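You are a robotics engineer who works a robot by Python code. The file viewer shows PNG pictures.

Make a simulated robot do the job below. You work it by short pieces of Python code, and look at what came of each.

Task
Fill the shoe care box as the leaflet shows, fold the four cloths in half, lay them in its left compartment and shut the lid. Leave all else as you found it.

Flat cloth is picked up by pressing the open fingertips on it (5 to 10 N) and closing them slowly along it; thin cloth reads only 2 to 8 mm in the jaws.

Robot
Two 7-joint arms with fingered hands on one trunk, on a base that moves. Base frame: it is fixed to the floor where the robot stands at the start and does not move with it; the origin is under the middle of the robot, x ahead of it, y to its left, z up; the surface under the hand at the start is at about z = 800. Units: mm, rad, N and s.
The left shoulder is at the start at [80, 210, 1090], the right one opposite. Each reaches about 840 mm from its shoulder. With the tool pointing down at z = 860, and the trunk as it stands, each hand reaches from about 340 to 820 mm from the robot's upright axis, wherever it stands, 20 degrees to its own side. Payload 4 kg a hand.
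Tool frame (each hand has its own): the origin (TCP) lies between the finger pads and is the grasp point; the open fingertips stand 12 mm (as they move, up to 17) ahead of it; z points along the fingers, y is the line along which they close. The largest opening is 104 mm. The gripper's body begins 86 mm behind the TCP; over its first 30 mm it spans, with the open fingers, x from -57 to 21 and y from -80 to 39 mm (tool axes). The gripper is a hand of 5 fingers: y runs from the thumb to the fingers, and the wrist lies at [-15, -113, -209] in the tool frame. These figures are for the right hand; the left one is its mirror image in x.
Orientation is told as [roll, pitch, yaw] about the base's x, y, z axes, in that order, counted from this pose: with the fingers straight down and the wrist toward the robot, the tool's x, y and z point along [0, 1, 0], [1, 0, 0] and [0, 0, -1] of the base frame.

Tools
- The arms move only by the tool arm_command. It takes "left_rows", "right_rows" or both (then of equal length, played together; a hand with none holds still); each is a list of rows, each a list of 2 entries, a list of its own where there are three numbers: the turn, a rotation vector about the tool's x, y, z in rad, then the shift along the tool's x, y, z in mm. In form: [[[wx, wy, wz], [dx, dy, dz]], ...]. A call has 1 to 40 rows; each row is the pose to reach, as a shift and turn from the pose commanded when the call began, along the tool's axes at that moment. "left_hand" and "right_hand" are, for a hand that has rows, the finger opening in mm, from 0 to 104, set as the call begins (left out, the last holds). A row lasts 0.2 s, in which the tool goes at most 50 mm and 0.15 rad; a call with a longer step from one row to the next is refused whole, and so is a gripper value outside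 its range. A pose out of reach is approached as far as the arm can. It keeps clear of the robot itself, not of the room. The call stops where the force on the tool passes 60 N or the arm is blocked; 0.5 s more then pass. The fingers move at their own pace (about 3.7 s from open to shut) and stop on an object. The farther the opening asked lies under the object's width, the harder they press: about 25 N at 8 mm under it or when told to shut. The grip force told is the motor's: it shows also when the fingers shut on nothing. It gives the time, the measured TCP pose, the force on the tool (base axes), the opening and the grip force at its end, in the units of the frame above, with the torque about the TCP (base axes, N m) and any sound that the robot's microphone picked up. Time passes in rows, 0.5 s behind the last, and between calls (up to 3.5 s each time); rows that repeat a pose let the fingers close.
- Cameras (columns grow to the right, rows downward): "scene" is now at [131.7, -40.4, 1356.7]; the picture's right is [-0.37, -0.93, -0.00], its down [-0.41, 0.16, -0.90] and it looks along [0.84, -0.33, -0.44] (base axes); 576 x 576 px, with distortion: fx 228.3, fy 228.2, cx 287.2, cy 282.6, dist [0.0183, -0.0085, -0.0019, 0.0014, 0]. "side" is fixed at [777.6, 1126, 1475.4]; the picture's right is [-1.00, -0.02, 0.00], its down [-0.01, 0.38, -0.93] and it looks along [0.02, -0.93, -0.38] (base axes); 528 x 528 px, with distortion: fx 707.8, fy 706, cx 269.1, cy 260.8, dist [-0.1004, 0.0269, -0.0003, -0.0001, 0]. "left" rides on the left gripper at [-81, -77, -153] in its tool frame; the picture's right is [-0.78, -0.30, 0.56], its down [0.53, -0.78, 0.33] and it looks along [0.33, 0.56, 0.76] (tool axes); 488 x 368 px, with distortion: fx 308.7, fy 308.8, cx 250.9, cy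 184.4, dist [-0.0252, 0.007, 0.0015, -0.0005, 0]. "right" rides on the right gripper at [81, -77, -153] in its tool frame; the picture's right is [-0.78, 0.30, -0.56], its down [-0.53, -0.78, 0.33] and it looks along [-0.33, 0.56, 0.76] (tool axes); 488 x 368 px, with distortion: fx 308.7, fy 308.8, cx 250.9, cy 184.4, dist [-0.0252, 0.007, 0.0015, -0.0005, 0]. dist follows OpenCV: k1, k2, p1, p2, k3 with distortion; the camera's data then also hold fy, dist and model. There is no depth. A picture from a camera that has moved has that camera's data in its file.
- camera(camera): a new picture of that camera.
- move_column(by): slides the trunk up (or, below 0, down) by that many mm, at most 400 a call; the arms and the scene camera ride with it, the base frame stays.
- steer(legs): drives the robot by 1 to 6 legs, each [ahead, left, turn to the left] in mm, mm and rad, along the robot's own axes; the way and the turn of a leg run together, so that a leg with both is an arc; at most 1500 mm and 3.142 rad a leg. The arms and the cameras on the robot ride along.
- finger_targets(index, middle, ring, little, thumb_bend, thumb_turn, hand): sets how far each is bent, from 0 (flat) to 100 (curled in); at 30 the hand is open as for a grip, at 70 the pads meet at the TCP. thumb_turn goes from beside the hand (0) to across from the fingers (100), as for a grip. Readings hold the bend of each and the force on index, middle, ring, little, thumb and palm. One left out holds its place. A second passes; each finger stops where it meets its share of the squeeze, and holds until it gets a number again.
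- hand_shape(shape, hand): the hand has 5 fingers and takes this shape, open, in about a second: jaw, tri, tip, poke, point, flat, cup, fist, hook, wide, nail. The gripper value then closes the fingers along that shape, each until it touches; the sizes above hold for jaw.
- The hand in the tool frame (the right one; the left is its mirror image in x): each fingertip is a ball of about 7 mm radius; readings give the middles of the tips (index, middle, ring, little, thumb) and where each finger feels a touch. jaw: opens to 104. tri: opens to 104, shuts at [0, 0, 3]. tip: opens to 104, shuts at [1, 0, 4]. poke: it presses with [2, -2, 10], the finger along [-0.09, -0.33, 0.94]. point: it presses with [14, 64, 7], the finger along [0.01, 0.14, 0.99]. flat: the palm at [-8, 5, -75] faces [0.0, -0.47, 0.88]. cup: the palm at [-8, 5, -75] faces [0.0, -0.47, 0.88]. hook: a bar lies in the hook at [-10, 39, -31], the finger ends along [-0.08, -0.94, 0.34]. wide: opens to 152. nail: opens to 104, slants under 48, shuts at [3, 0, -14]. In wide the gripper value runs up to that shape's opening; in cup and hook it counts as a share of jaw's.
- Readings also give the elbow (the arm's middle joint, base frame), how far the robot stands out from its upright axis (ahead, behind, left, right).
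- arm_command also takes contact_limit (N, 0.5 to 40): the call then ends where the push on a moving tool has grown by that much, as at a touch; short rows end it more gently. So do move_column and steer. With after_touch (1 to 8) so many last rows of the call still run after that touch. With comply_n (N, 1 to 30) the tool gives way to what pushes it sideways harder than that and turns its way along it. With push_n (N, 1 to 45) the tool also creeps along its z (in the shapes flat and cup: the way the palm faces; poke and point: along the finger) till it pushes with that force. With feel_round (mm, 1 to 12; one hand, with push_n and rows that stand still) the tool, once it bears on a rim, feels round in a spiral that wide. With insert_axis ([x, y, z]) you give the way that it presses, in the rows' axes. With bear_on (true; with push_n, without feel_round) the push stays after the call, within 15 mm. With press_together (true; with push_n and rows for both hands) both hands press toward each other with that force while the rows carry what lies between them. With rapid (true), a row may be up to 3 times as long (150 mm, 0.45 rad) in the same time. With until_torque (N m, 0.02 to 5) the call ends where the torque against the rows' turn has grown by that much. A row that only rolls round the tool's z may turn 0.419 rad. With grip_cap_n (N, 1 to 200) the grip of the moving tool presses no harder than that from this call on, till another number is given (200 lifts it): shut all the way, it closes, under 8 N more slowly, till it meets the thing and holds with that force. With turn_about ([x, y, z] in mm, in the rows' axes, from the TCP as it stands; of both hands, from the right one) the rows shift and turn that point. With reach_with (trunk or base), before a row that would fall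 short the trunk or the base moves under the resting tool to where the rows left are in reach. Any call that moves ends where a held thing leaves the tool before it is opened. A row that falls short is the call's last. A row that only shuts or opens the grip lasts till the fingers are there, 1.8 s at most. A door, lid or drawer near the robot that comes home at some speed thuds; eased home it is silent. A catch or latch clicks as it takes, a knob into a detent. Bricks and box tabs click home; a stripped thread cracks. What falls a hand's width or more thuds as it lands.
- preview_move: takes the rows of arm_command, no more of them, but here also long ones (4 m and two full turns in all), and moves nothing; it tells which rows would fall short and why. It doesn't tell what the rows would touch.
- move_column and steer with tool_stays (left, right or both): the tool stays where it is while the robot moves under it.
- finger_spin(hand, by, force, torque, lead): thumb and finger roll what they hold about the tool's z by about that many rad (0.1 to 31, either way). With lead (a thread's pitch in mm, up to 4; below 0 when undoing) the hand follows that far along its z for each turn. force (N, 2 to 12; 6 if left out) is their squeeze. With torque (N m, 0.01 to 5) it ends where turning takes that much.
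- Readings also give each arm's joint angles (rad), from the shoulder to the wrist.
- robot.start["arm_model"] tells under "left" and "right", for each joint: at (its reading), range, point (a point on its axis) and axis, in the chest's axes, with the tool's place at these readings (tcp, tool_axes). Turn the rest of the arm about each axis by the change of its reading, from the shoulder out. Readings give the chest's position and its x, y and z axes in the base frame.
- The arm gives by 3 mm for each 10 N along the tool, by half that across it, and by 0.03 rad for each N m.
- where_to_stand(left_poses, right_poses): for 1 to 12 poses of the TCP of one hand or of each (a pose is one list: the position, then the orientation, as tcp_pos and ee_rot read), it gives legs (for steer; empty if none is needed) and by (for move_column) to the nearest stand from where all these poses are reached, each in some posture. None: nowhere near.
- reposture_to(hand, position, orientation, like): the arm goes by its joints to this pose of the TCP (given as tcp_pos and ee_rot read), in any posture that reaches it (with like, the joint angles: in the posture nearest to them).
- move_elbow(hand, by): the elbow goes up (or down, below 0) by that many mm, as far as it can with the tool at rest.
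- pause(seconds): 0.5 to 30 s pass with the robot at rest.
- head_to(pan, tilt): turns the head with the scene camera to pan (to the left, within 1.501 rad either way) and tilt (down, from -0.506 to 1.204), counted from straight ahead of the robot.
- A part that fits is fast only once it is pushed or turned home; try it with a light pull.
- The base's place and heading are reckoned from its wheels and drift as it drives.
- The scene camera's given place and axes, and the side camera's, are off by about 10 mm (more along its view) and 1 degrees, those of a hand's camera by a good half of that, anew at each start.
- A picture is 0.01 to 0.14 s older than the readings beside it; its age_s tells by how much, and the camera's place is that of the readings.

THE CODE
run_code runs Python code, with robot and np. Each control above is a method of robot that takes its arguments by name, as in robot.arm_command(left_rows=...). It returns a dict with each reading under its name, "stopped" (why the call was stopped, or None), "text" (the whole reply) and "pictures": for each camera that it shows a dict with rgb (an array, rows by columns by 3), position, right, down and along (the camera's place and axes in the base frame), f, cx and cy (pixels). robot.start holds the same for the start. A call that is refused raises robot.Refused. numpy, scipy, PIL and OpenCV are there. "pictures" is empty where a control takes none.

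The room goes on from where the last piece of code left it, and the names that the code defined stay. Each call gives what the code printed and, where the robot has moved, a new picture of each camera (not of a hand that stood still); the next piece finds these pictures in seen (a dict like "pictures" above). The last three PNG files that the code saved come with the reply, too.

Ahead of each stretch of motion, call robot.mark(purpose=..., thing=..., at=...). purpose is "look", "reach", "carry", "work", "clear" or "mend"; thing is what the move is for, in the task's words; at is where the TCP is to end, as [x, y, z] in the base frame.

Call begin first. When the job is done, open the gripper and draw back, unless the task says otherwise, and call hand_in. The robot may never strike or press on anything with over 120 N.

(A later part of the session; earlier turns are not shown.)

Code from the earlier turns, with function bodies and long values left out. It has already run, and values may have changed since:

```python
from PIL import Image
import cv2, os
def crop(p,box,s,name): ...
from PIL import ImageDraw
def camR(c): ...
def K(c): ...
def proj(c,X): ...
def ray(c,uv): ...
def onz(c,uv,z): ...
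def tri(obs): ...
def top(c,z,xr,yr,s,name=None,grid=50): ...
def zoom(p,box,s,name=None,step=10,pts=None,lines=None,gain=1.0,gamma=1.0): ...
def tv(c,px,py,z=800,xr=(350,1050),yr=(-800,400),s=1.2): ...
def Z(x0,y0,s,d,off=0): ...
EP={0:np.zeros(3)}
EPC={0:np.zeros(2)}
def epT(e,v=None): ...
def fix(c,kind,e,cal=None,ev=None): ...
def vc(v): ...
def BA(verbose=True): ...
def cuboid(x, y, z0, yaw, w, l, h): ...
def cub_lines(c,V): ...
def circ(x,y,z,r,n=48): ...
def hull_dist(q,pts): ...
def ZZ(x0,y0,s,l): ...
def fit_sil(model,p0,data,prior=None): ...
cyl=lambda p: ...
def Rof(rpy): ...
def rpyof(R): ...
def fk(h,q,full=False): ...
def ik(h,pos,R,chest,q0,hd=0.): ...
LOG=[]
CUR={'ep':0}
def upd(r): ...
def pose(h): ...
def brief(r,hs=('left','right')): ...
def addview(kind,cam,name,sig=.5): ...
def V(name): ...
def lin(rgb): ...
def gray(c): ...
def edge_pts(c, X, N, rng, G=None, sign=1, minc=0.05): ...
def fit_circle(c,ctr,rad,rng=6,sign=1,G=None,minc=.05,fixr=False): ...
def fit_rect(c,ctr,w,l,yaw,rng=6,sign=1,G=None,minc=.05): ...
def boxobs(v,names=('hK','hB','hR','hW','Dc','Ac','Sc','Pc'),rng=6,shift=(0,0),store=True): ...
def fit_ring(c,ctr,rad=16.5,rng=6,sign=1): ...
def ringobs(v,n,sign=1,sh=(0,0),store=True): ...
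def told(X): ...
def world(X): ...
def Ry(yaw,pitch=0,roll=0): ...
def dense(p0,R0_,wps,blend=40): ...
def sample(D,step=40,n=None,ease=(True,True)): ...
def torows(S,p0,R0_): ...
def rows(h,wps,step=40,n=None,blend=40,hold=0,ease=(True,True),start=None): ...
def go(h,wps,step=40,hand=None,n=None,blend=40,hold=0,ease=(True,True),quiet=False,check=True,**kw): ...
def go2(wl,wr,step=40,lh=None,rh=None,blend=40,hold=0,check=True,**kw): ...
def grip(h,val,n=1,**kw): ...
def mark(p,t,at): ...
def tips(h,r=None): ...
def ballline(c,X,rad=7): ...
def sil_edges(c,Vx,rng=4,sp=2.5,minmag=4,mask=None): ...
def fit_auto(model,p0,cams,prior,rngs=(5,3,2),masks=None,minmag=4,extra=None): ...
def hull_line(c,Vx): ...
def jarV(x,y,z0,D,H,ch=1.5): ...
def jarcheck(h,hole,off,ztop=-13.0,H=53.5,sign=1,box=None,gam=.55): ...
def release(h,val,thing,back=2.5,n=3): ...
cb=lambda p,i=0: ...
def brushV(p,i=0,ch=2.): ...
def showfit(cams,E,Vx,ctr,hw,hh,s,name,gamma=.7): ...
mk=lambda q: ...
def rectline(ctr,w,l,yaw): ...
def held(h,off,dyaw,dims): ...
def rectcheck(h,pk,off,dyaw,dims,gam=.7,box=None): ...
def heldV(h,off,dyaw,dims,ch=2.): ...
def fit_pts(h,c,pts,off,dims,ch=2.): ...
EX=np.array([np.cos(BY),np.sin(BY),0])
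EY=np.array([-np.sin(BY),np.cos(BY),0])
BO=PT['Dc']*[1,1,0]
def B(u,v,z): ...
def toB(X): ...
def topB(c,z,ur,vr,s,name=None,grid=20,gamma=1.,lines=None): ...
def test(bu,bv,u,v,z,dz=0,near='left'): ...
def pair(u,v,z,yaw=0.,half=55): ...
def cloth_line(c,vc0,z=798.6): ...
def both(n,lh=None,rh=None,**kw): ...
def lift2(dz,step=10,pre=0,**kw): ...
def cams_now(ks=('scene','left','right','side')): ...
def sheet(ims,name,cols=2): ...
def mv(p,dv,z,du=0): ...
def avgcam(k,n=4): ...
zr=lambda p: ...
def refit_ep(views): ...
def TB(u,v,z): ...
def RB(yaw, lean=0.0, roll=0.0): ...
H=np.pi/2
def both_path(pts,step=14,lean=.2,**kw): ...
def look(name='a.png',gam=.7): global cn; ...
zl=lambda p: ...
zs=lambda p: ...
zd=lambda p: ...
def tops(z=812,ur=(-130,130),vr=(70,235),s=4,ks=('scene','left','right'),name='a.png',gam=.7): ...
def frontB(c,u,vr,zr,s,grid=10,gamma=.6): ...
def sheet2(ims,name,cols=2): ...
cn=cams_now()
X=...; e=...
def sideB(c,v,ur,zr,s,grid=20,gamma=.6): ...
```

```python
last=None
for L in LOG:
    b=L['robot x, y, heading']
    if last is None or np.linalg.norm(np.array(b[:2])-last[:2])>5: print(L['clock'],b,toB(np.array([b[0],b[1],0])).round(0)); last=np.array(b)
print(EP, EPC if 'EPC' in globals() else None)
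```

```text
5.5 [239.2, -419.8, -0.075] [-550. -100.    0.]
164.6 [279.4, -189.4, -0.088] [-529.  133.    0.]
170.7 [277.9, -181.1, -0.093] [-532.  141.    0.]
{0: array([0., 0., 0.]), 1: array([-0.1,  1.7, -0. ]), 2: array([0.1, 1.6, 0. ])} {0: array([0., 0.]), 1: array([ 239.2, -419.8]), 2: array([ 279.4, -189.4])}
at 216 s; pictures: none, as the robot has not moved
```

```python
mark('mend','white cloth',TB(-90,-120,1005))
r=upd(robot.steer(legs=[[-12,-268,0]])); brief(r)
b=r['robot x, y, heading']; EP[3]=EP[2].copy(); EPC[3]=np.array(b[:2]); CUR['ep']=3
cn=cams_now()
topB(cn['scene'],799,(-380,0),(-520,0),2.5,'a.png',gamma=.8)
print([toB(world(pose(h)[0])).round(1) for h in ('left','right')])
```

```text
t 218.6 stopped None base [239.7, -451.7, -0.089] chest [242.7, -453.0, 1095.1]
  left [695.5, -483.6, 1004.6] [-0.004, 0.004, -1.653] F [-1.2, 0.1, 0.4] T [-0.09, -0.18, -0.04] open 0.0 grip 11.7 jaw ff [0.1, 0.0, 0.0, 0.1, 0.0, 0.1]
    tips [[-5.8, 1.8, 3.9], [11.6, 2.9, 3.8], [27.9, 0.0, 0.5], [42.0, 1.9, -12.6], [2.3, -8.7, 3.9]] q [0.365, 1.403, -0.901, 1.482, 1.637, -1.648, -0.469] elb [616.0, -155.0, 1033.0]
  right [814.0, -492.6, 1005.0] [-0.197, 0.0, 1.48] F [0.0, 1.3, 2.5] T [-0.3, 0.08, 0.04] open 0.0 grip 11.8 jaw ff [0.1, 0.0, 0.1, 0.1, 0.1, 0.1]
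    tips [[6.0, 3.6, 4.0], [-10.1, 2.6, 3.7], [-28.4, -1.1, 1.2], [-43.5, 0.7, -12.8], [-1.2, -7.6, 3.5]] q [0.286, 1.625, -1.178, 1.086, 1.758, -1.353, -0.827] elb [572.0, -796.0, 1104.0]
[array([ -90.2, -123.8, 1004.6]), array([  28.6, -122.8, 1005. ])]
at 220 s; pictures: scene, right, left, side, a.png
```

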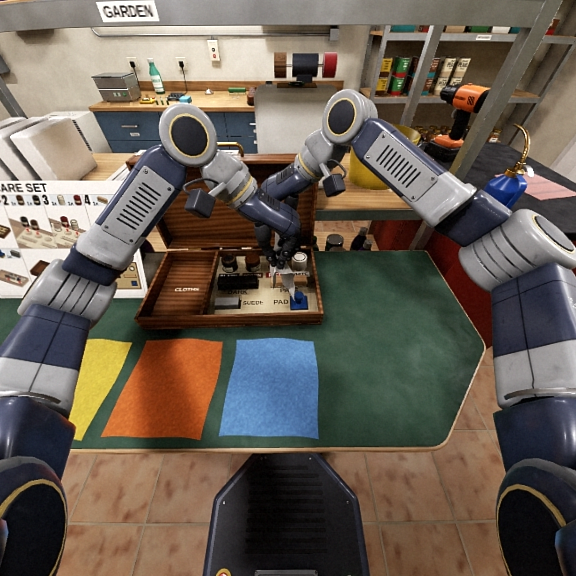

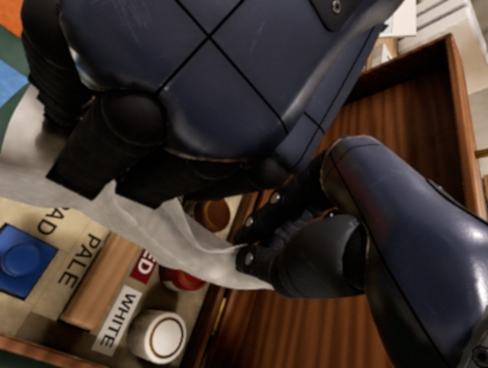

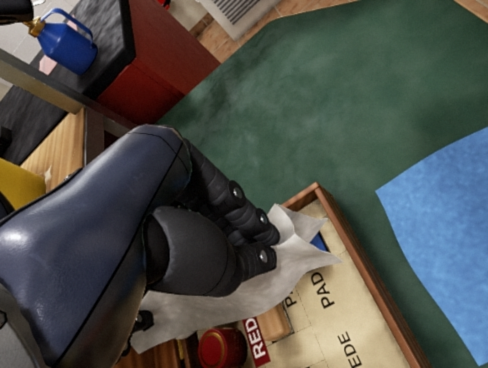

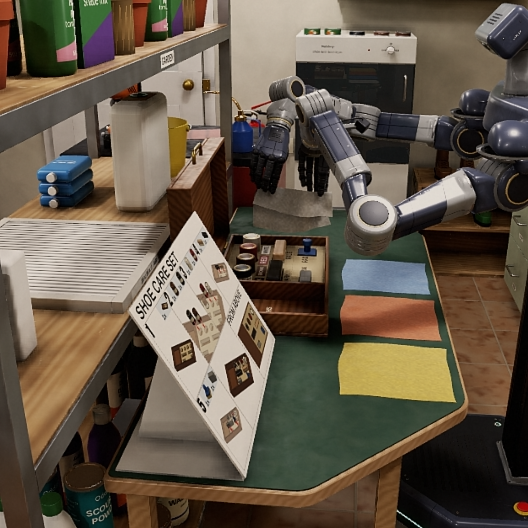

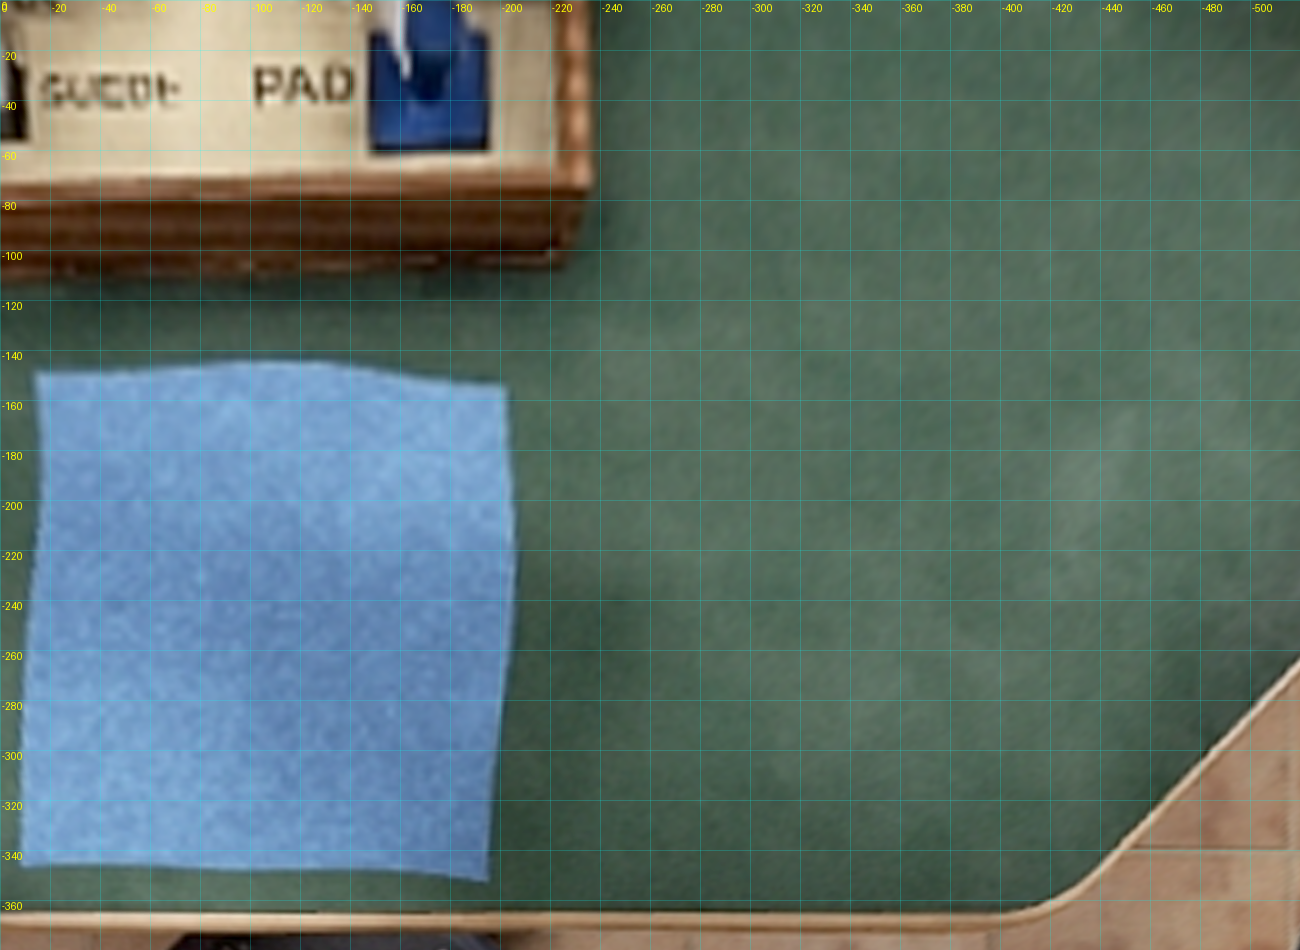

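```python
mark('mend','white cloth',TB(-298,-316,820))
un,uf=-298,-178
RL=RB(-H); RR=RB(H,.1)
wl=[(TB(-235,-300,995),RL,70),(TB(un,-408,945),RL,25),(TB(un,-402,910),RL,15),(TB(un,-345,874),RL,25),(TB(un,-297,870),RL)]
wr=[(TB(-115,-300,995),RB(H,.15),70),(TB(uf,-408,945),RR,25),(TB(uf,-402,910),RR,15),(TB(uf,-345,864),RR,25),(TB(uf,-297,852),RR)]
go2(wl[:2],wr[:2],step=42)
go2(wl[2:],wr[2:],step=16)
def look2(name='a.png',gam=.8):
    global cn
    cn=cams_now(); c=toB(world(pose('left')[0]))/2+toB(world(pose('right')[0]))/2; P=B(c[0],c[1],(c[2]+800)/2)
    x,y=proj(cn['scene'],P); xs,ys=proj(cn['side'],P)
    sheet2([zoom(cn['left'],(130,110,450,368),2.5,step=0,gamma=gam),zoom(cn['right'],(30,110,350,368),2.5,step=0,gamma=gam),zoom(cn['side'],(xs-70,ys-55,xs+70,ys+55),5.7,step=0,gamma=gam),zoom(cn['scene'],(x-85,y-68,x+85,y+68),4.7,step=0,gamma=gam)],name)
look2()
```

```text
rows 11
t 222.9 stopped None base [239.7, -451.8, -0.089] chest [241.2, -454.3, 1094.6]
  left [464.9, -749.1, 945.4] [-0.002, -0.002, -1.653] F [-0.6, 0.3, 0.0] T [-0.04, -0.17, -0.06] open 0.0 grip 12.2 jaw ff [0.1, 0.0, 0.0, 0.1, 0.1, 0.0]
    tips [[-5.8, 1.8, 3.9], [11.6, 2.9, 3.8], [27.9, 0.0, 0.5], [42.0, 1.9, -12.6], [2.3, -8.7, 3.9]] q [-0.424, 1.442, -1.201, 1.475, 1.223, -1.297, 0.272] elb [605.0, -379.0, 1049.0]
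  right [584.6, -759.9, 945.5] [-0.098, 0.003, 1.491] F [-0.4, 0.7, 2.1] T [-0.2, -0.02, 0.09] open 0.0 grip 12.0 jaw ff [0.0, 0.0, 0.0, 0.0, 0.1, 0.1]
    tips [[6.0, 3.6, 4.0], [-10.1, 2.6, 3.7], [-28.4, -1.1, 1.2], [-43.5, 0.7, -12.8], [-1.2, -7.6, 3.5]] q [1.337, 1.288, -1.079, 1.805, 1.955, -1.74, -1.063] elb [324.0, -953.0, 1002.0]
  > left joints allow a turn about the tool's z of: [1.396, -0.698]
  > right joints allow a turn about the tool's z of: [1.571, -1.222]
rows 13
t 226.4 stopped None base [239.7, -451.8, -0.089] chest [241.3, -453.6, 1095.3]
  left [474.0, -638.3, 869.7] [-0.002, 0.0, -1.653] F [-0.8, -0.9, -0.2] T [-0.01, -0.22, -0.14] open 0.0 grip 11.9 jaw ff [0.0, 0.0, 0.0, 0.0, 0.0, 0.0]
    tips [[-5.8, 1.8, 3.9], [11.6, 2.9, 3.8], [27.9, 0.0, 0.5], [42.0, 1.9, -12.6], [2.3, -8.7, 3.9]] q [-0.037, 1.213, -1.367, 1.894, 1.103, -1.244, 0.29] elb [617.0, -266.0, 987.0]
  right [593.7, -648.0, 852.2] [-0.1, 0.0, 1.483] F [-0.5, -1.0, 2.4] T [0.04, -0.1, 0.11] open 0.0 grip 11.6 jaw ff [0.0, 0.1, 0.1, 0.0, 0.1, 0.0]
    tips [[6.0, 3.6, 4.0], [-10.1, 2.6, 3.7], [-28.4, -1.1, 1.2], [-43.5, 0.7, -12.8], [-1.2, -7.6, 3.5]] q [1.201, 1.052, -1.353, 1.995, 1.599, -1.471, -0.887] elb [353.0, -922.0, 943.0]
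  > left joints allow a turn about the tool's z of: [1.571, -1.222]
  > right joints allow a turn about the tool's z of: [1.396, -2.793]
at 226 s; pictures: scene, right, left, side, a.png
```

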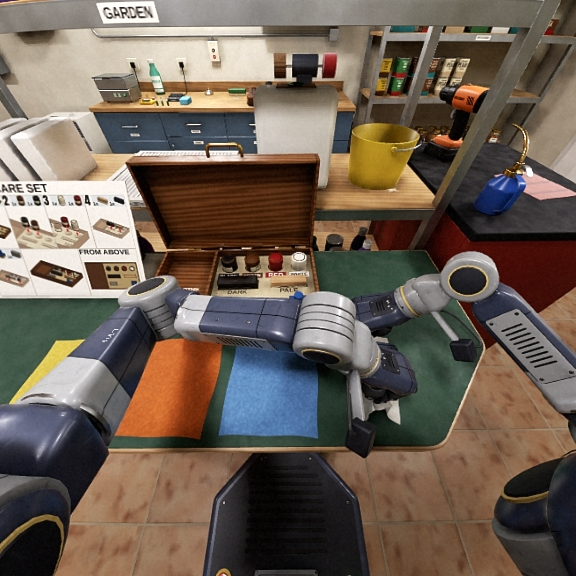

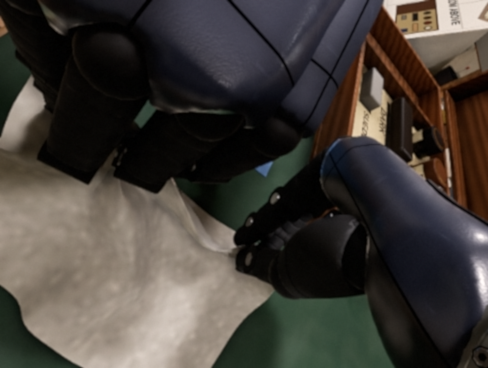

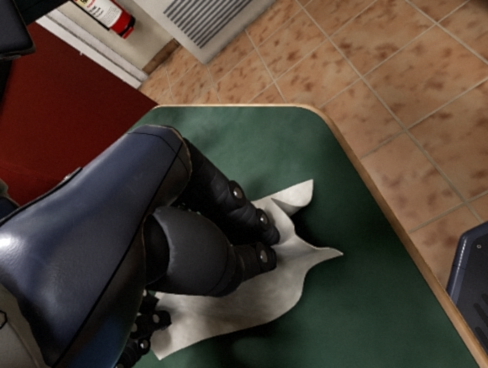

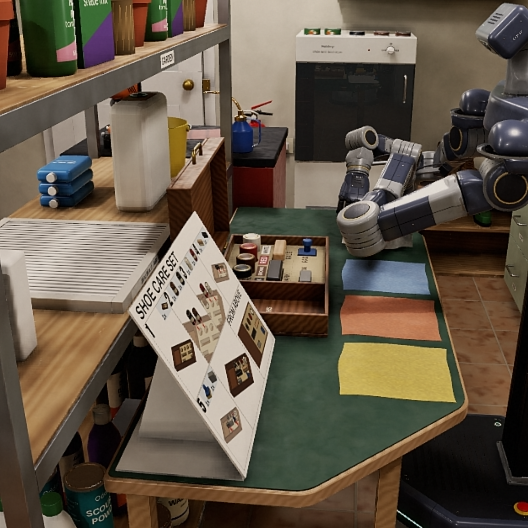

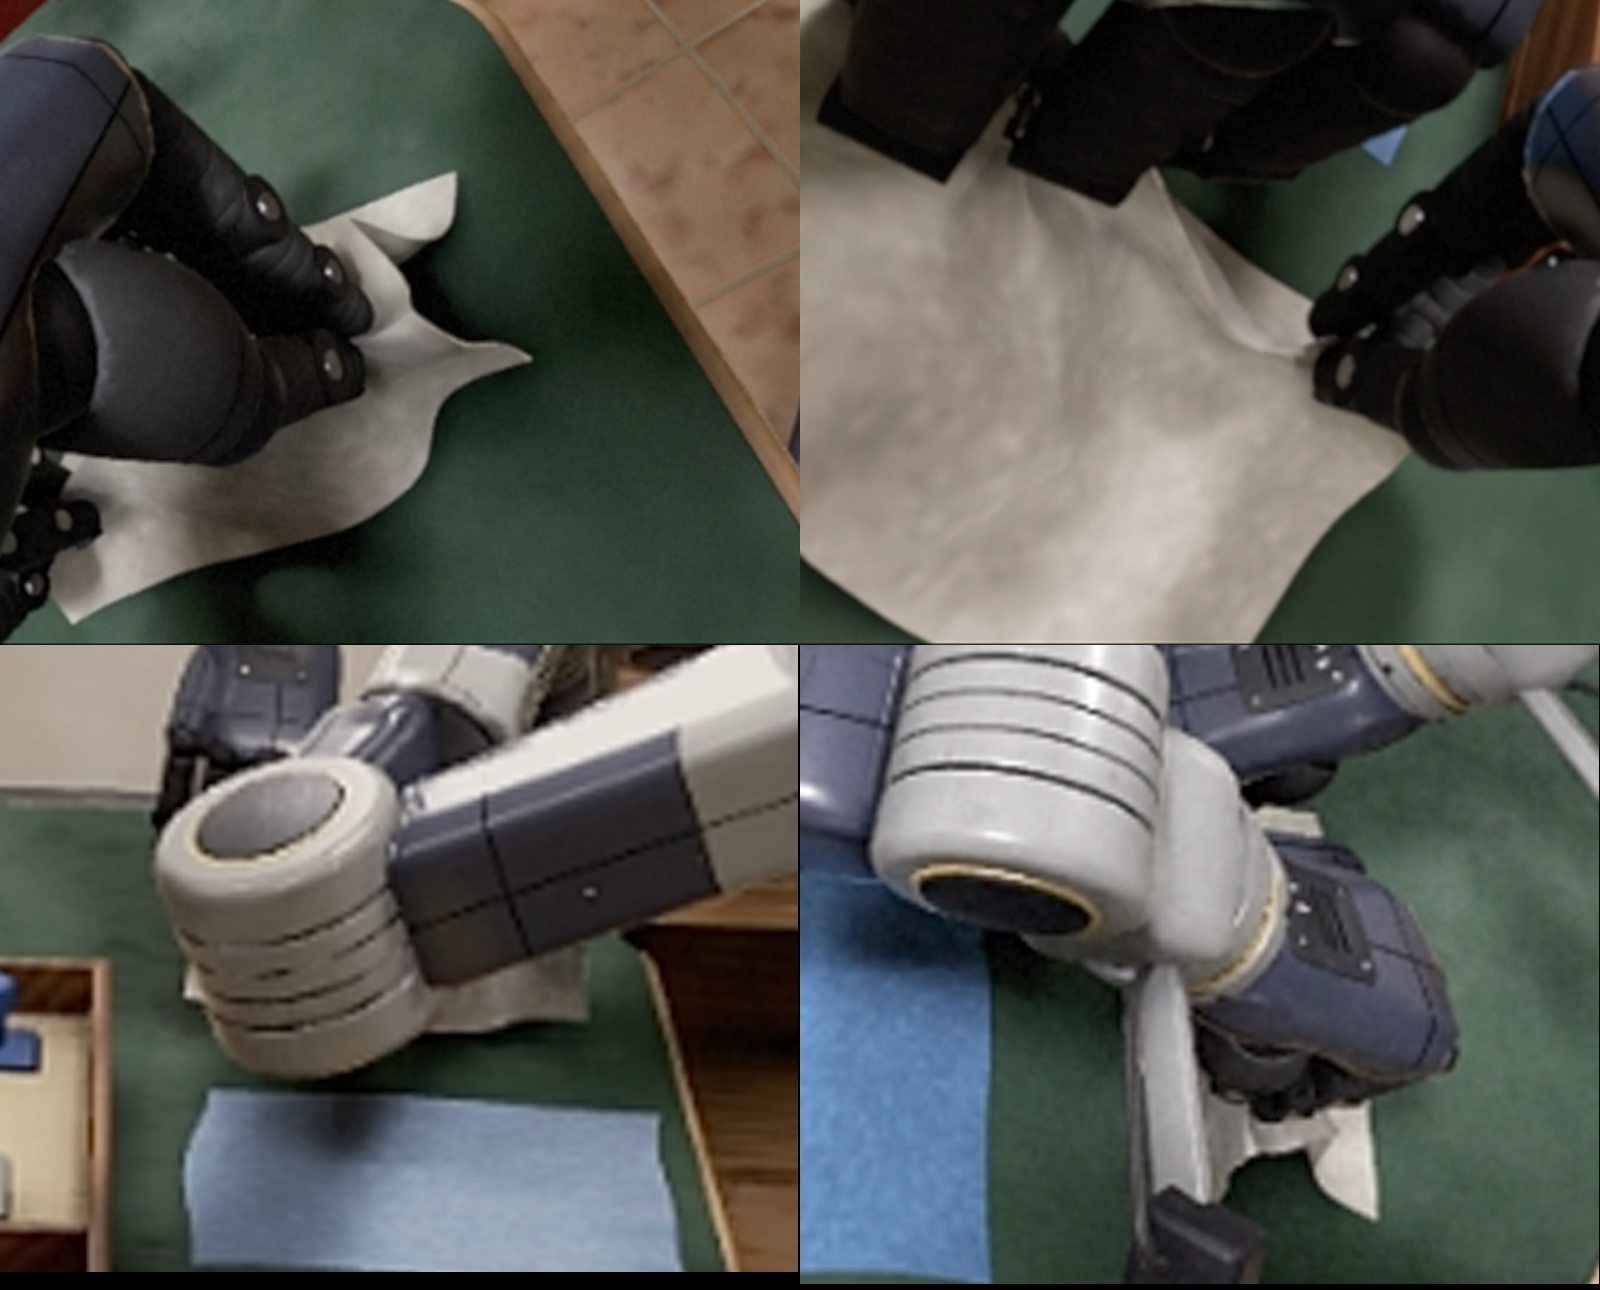

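```python
go2([(TB(un,-305,853),RL,8),(TB(un,-322,822),RL)],[(TB(uf,-302,839),RB(H,.05),8),(TB(uf,-313,820),RB(H,0))],step=9)
look2()
```

```text
rows 9
t 228.7 stopped None base [239.7, -451.7, -0.089] chest [241.1, -453.4, 1095.1]
  left [471.7, -663.3, 822.9] [0.005, 0.002, -1.655] F [-1.4, 1.5, 3.2] T [-0.08, -0.21, -0.1] open 0.0 grip 11.8 jaw ff [0.1, 0.0, 0.0, 0.0, 0.0, 0.0]
    tips [[-5.8, 1.8, 3.9], [11.1, 4.3, 4.4], [27.9, 0.0, 0.5], [42.0, 1.9, -12.6], [2.3, -8.7, 3.9]] q [-0.096, 1.14, -1.457, 1.789, 0.993, -1.141, 0.276] elb [608.0, -280.0, 968.0]
  right [592.3, -664.2, 820.6] [-0.005, -0.007, 1.485] F [-0.7, 0.1, 3.4] T [0.0, -0.22, -0.07] open 0.0 grip 12.0 jaw ff [0.0, 0.0, 0.1, 0.0, 0.0, 0.1]
    tips [[6.0, 3.6, 4.0], [-10.1, 2.6, 3.7], [-28.4, -1.1, 1.2], [-43.5, 0.7, -12.8], [-1.2, -7.6, 3.5]] q [1.225, 1.021, -1.419, 1.883, 1.62, -1.492, -0.976] elb [346.0, -919.0, 936.0]
  > left joints allow a turn about the tool's z of: [1.571, -1.222]
  > right joints allow a turn about the tool's z of: [1.571, -2.618]
at 229 s; pictures: scene, right, left, side, a.png
```

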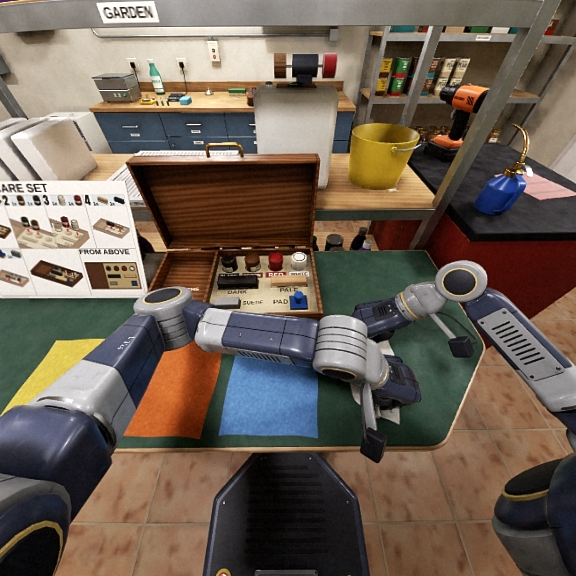

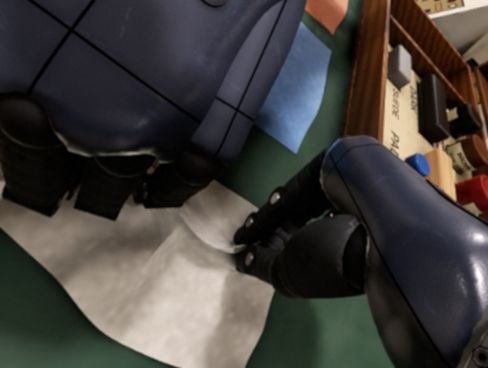

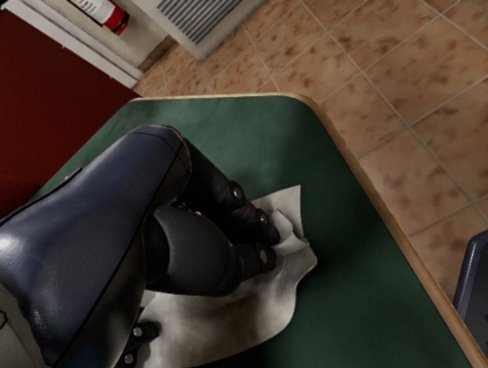

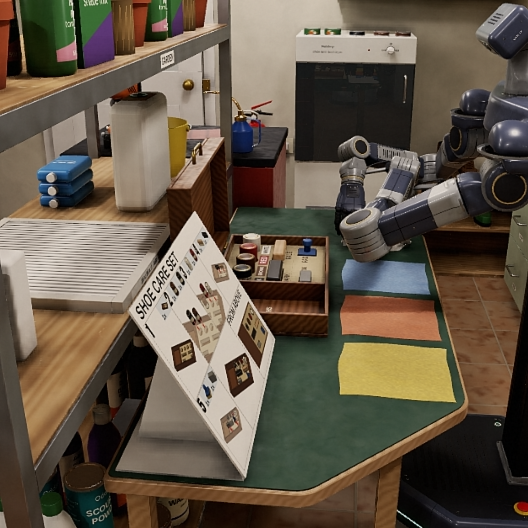

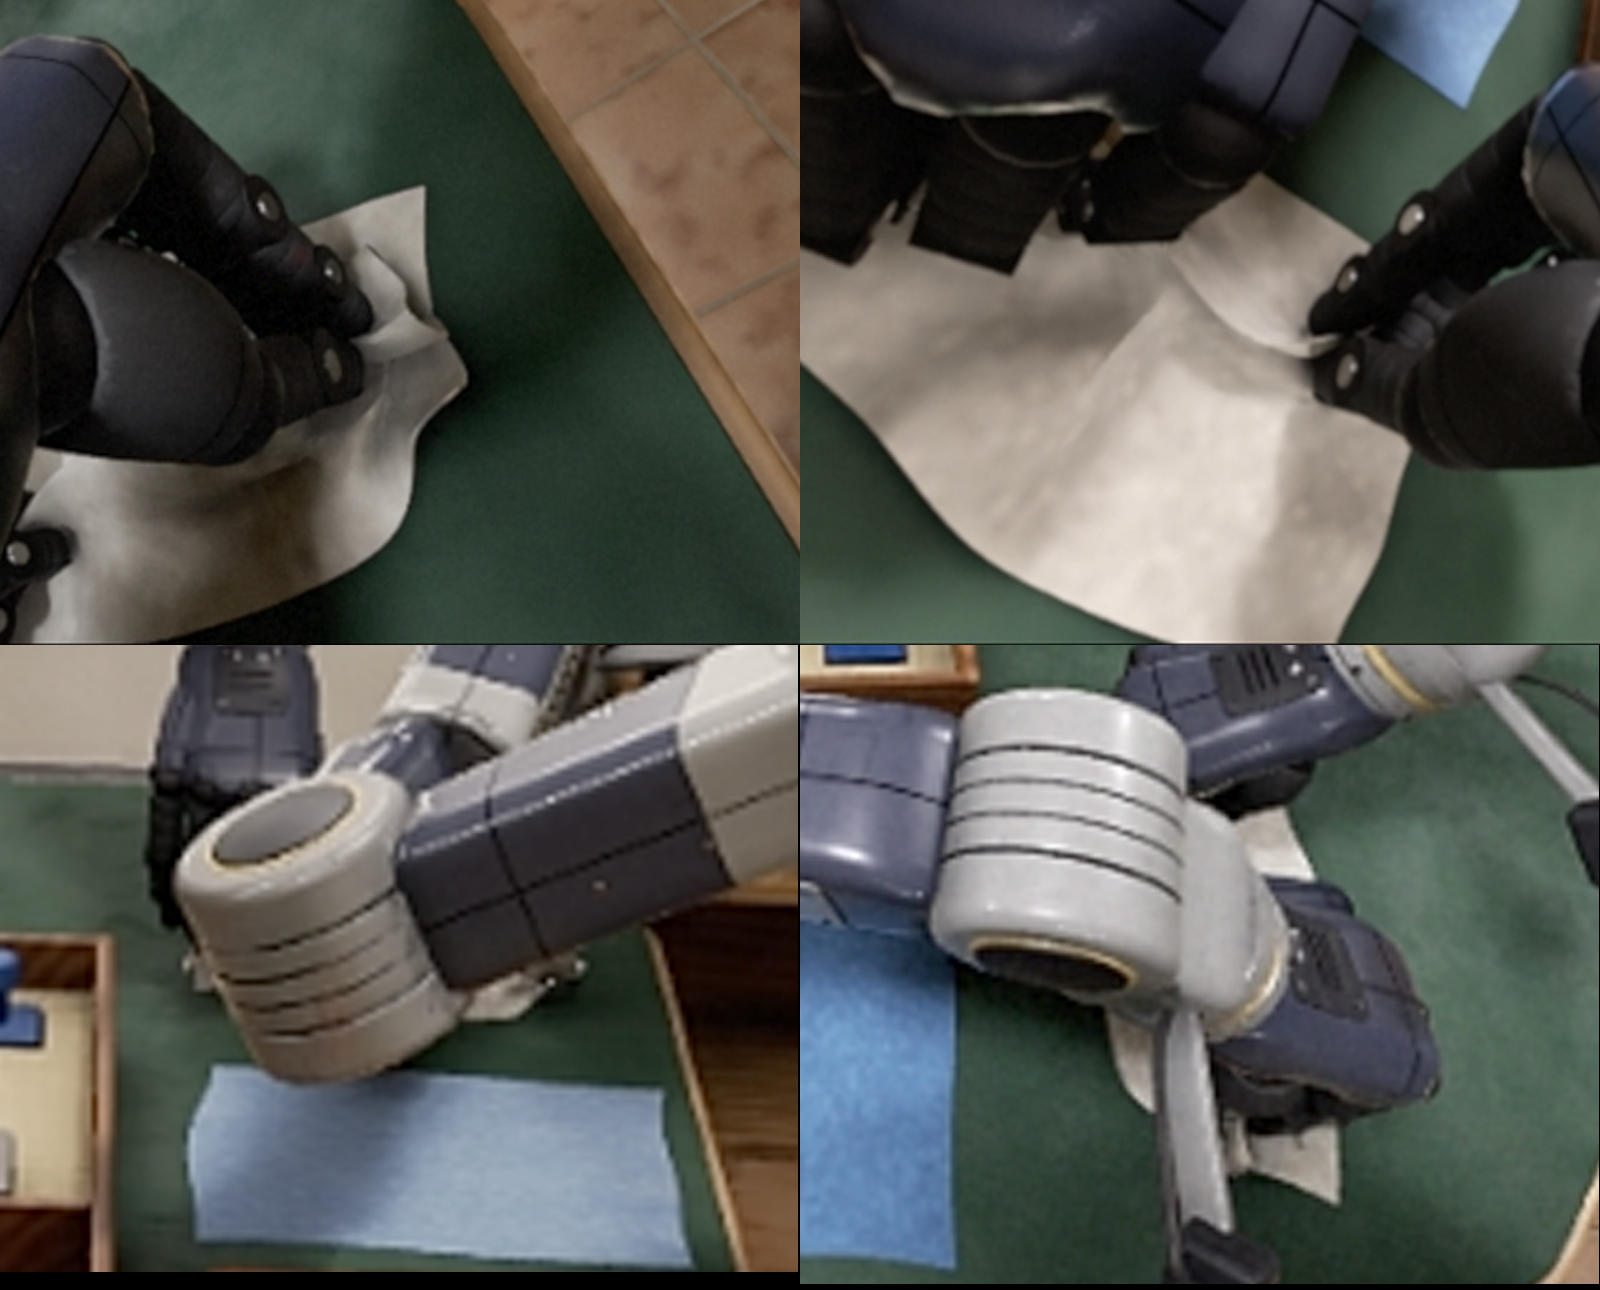

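```python
tops(802,(-350,-100),(-420,-220),3.3)
print([toB(cn[k]['position']).round() for k in ('scene','left','right')])
sheet2([zoom(cn['left'],(230,170,340,330),6,step=0,gamma=.7),zoom(cn['scene'],(345,380,410,435),14,step=0,gamma=.7)],'b.png')
```

```text
[array([-419., -138., 1311.]), array([-380., -247.,  976.]), array([-265., -391.,  978.])]
at 229 s; pictures: a.png, b.png
```

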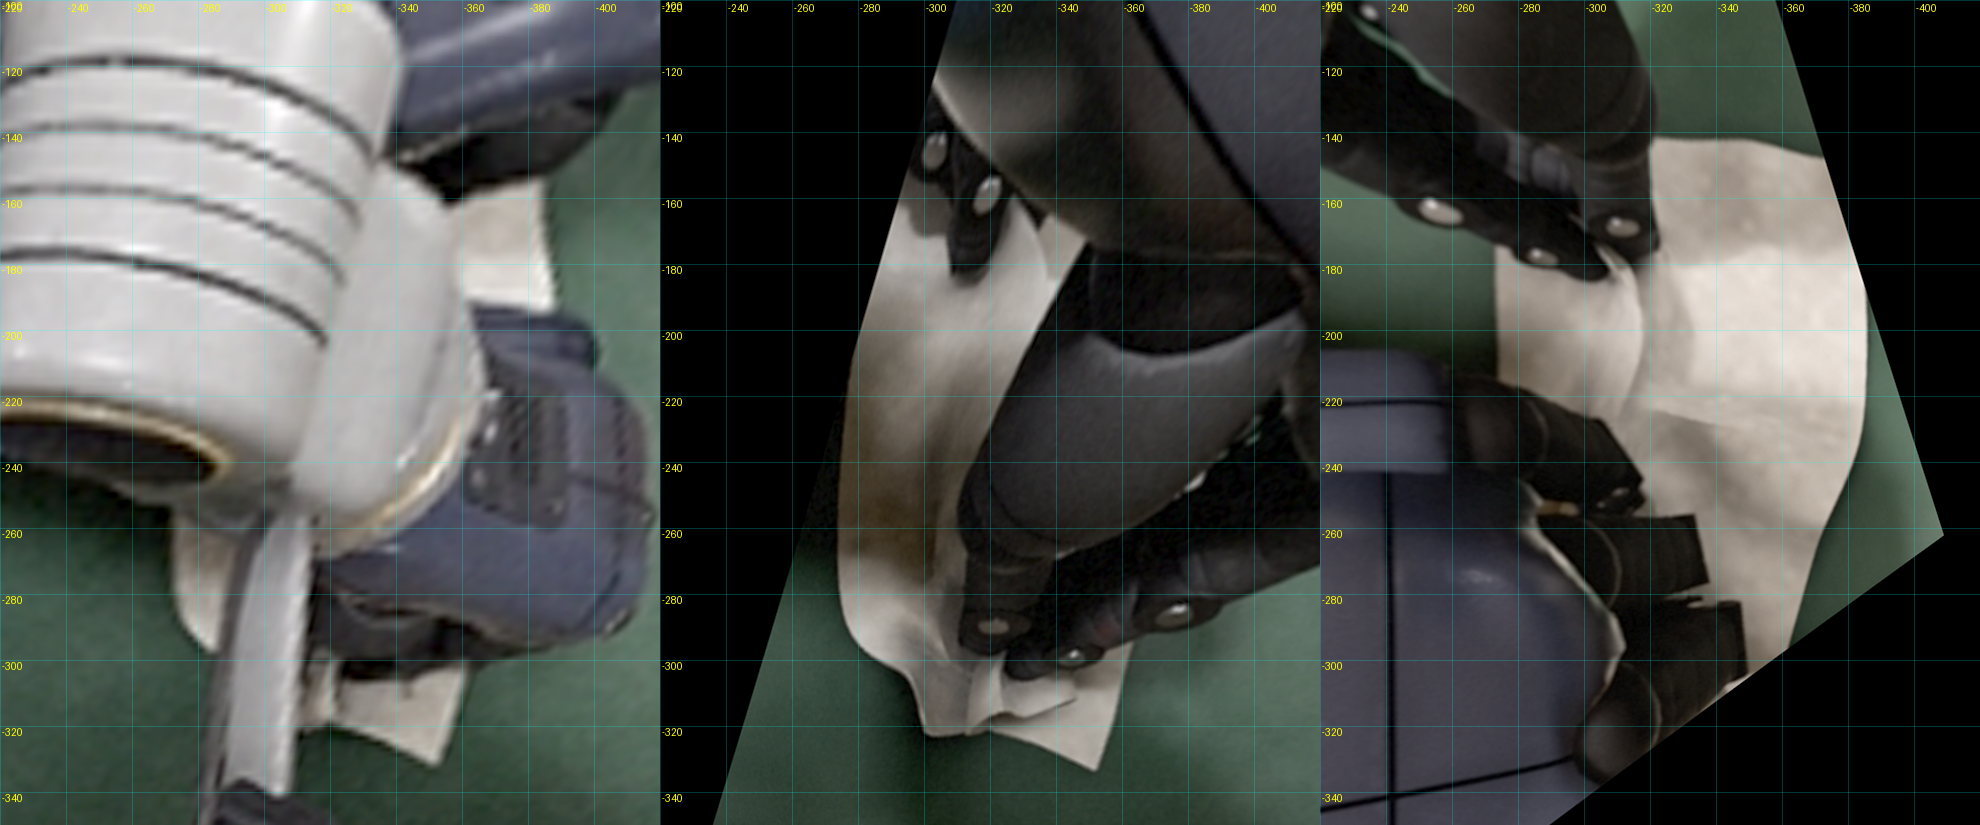

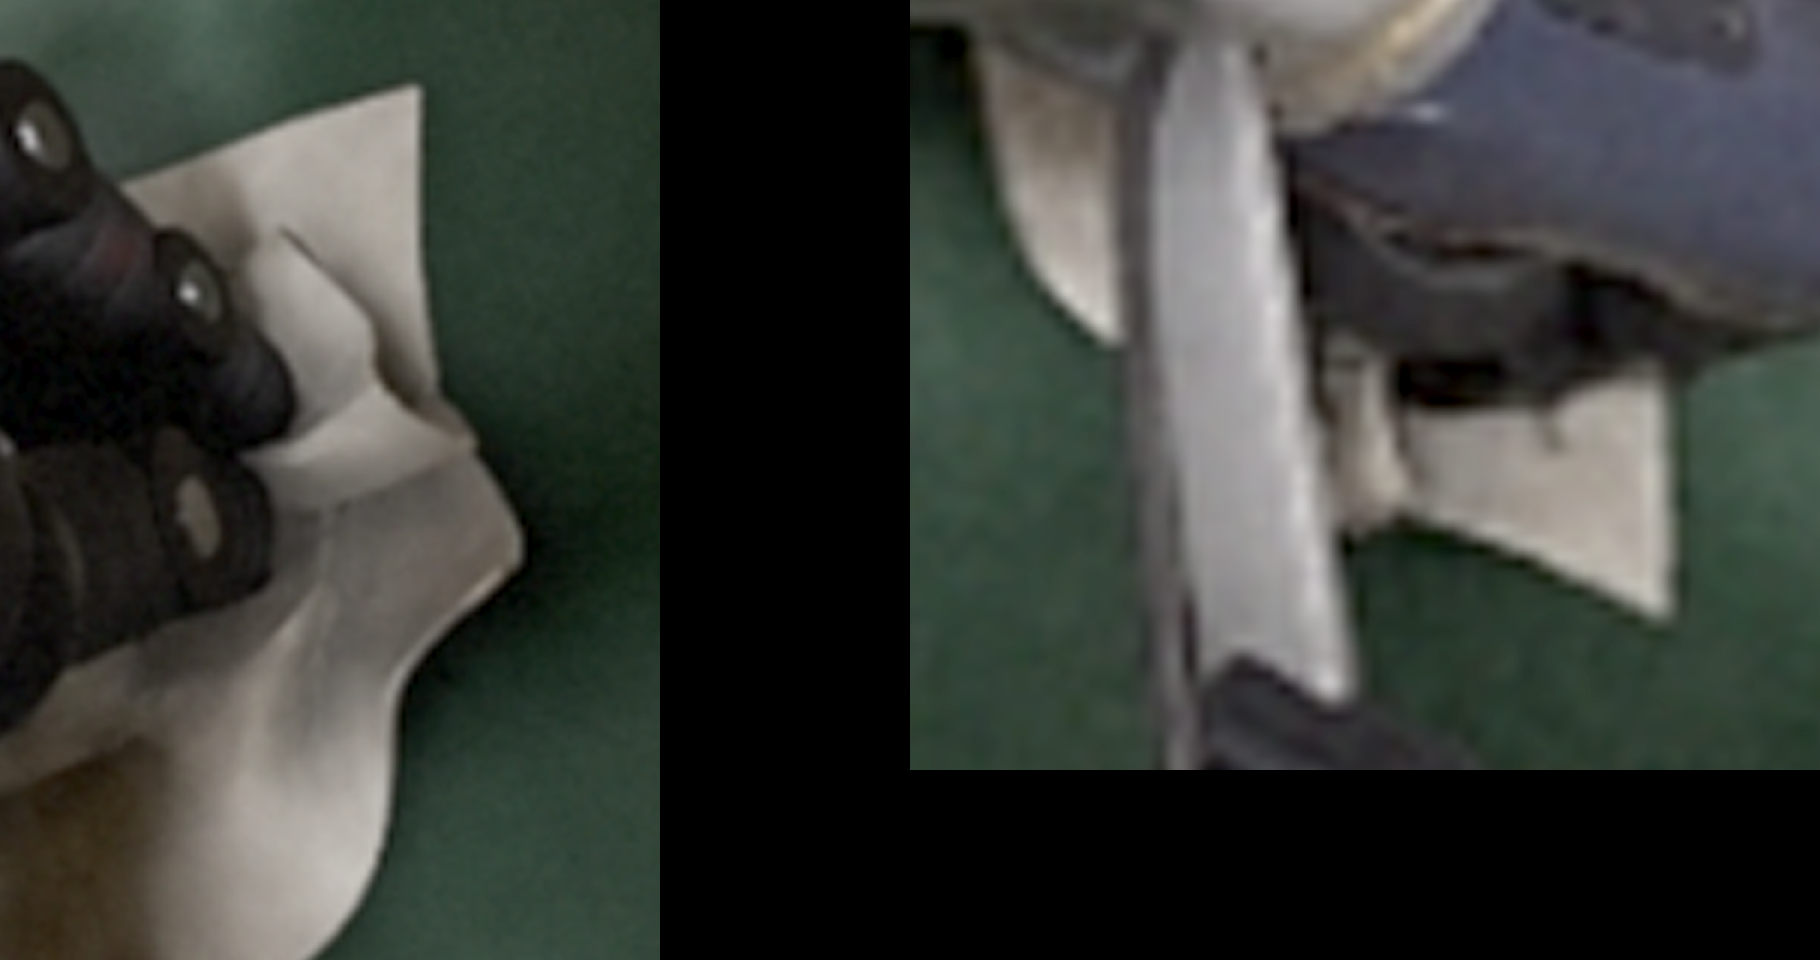

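```python
mark('mend','white cloth',TB(-280,-319,850))
both(4,lh=50,rh=48)
go2([(TB(un,-322,838),RL,6),(TB(-280,-319,852),RL)],[(TB(uf,-314,848),RB(H))],step=12)
look2('b.png'); tops(802,(-350,-100),(-420,-220),3.3)
```

```text
t 230.5 stopped None base [239.7, -451.8, -0.089] chest [241.3, -453.7, 1095.0]
  left [472.1, -663.6, 822.4] [0.005, 0.0, -1.653] F [-0.9, 0.7, 1.2] T [-0.07, -0.25, -0.08] open 49.8 grip 0.0 jaw ff [0.0, 0.1, 0.1, 0.0, 0.1, 0.0]
    tips [[-6.0, 31.9, 3.9], [10.7, 32.0, 4.9], [27.9, 33.1, 0.5], [43.5, 33.7, -11.8], [0.7, -33.1, 2.1]] q [-0.094, 1.14, -1.457, 1.791, 0.991, -1.14, 0.276] elb [608.0, -280.0, 968.0]
  right [592.3, -664.4, 820.3] [-0.005, -0.007, 1.485] F [-0.8, -0.7, 2.1] T [0.03, -0.17, -0.05] open 44.8 grip 0.1 jaw ff [0.1, 0.1, 0.0, 0.1, 0.1, 0.1]
    tips [[6.1, 30.3, 4.2], [-11.0, 31.3, 3.8], [-28.3, 32.0, 0.1], [-42.9, 33.6, -11.9], [0.1, -31.5, 2.9]] q [1.225, 1.021, -1.419, 1.883, 1.62, -1.492, -0.976] elb [346.0, -919.0, 936.0]
  > left joints allow a turn about the tool's z of: [1.571, -1.222]
  > right joints allow a turn about the tool's z of: [1.571, -2.618]
rows 6
t 232.0 stopped None base [239.7, -451.7, -0.089] chest [241.4, -453.7, 1095.4]
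  left [490.0, -662.7, 852.5] [0.003, 0.0, -1.662] F [-1.0, -0.9, 0.0] T [0.01, -0.22, -0.21] open 49.8 grip 0.0 jaw ff [0.0, 0.0, 0.0, 0.1, 0.0, 0.0]
    tips [[-6.0, 31.9, 3.9], [10.7, 32.0, 4.9], [27.9, 33.1, 0.5], [43.5, 33.7, -11.8], [0.7, -33.1, 2.1]] q [-0.082, 1.21, -1.391, 1.773, 1.101, -1.176, 0.22] elb [616.0, -278.0, 986.0]
  right [592.3, -665.7, 847.6] [0.005, 0.0, 1.485] F [-0.4, -0.4, 1.0] T [-0.02, 0.03, -0.03] open 44.8 grip 0.1 jaw ff [0.0, 0.0, 0.0, 0.0, 0.0, 0.0]
    tips [[6.1, 30.3, 4.2], [-11.0, 31.3, 3.8], [-28.3, 32.0, 0.1], [-42.9, 33.6, -11.9], [0.1, -31.5, 2.9]] q [1.189, 1.077, -1.346, 1.892, 1.679, -1.536, -0.916] elb [357.0, -925.0, 949.0]
  > left joints allow a turn about the tool's z of: [1.396, -1.396]
  > right joints allow a turn about the tool's z of: [1.571, -2.618]
at 232 s; pictures: scene, right, left, side, b.png, a.png
```

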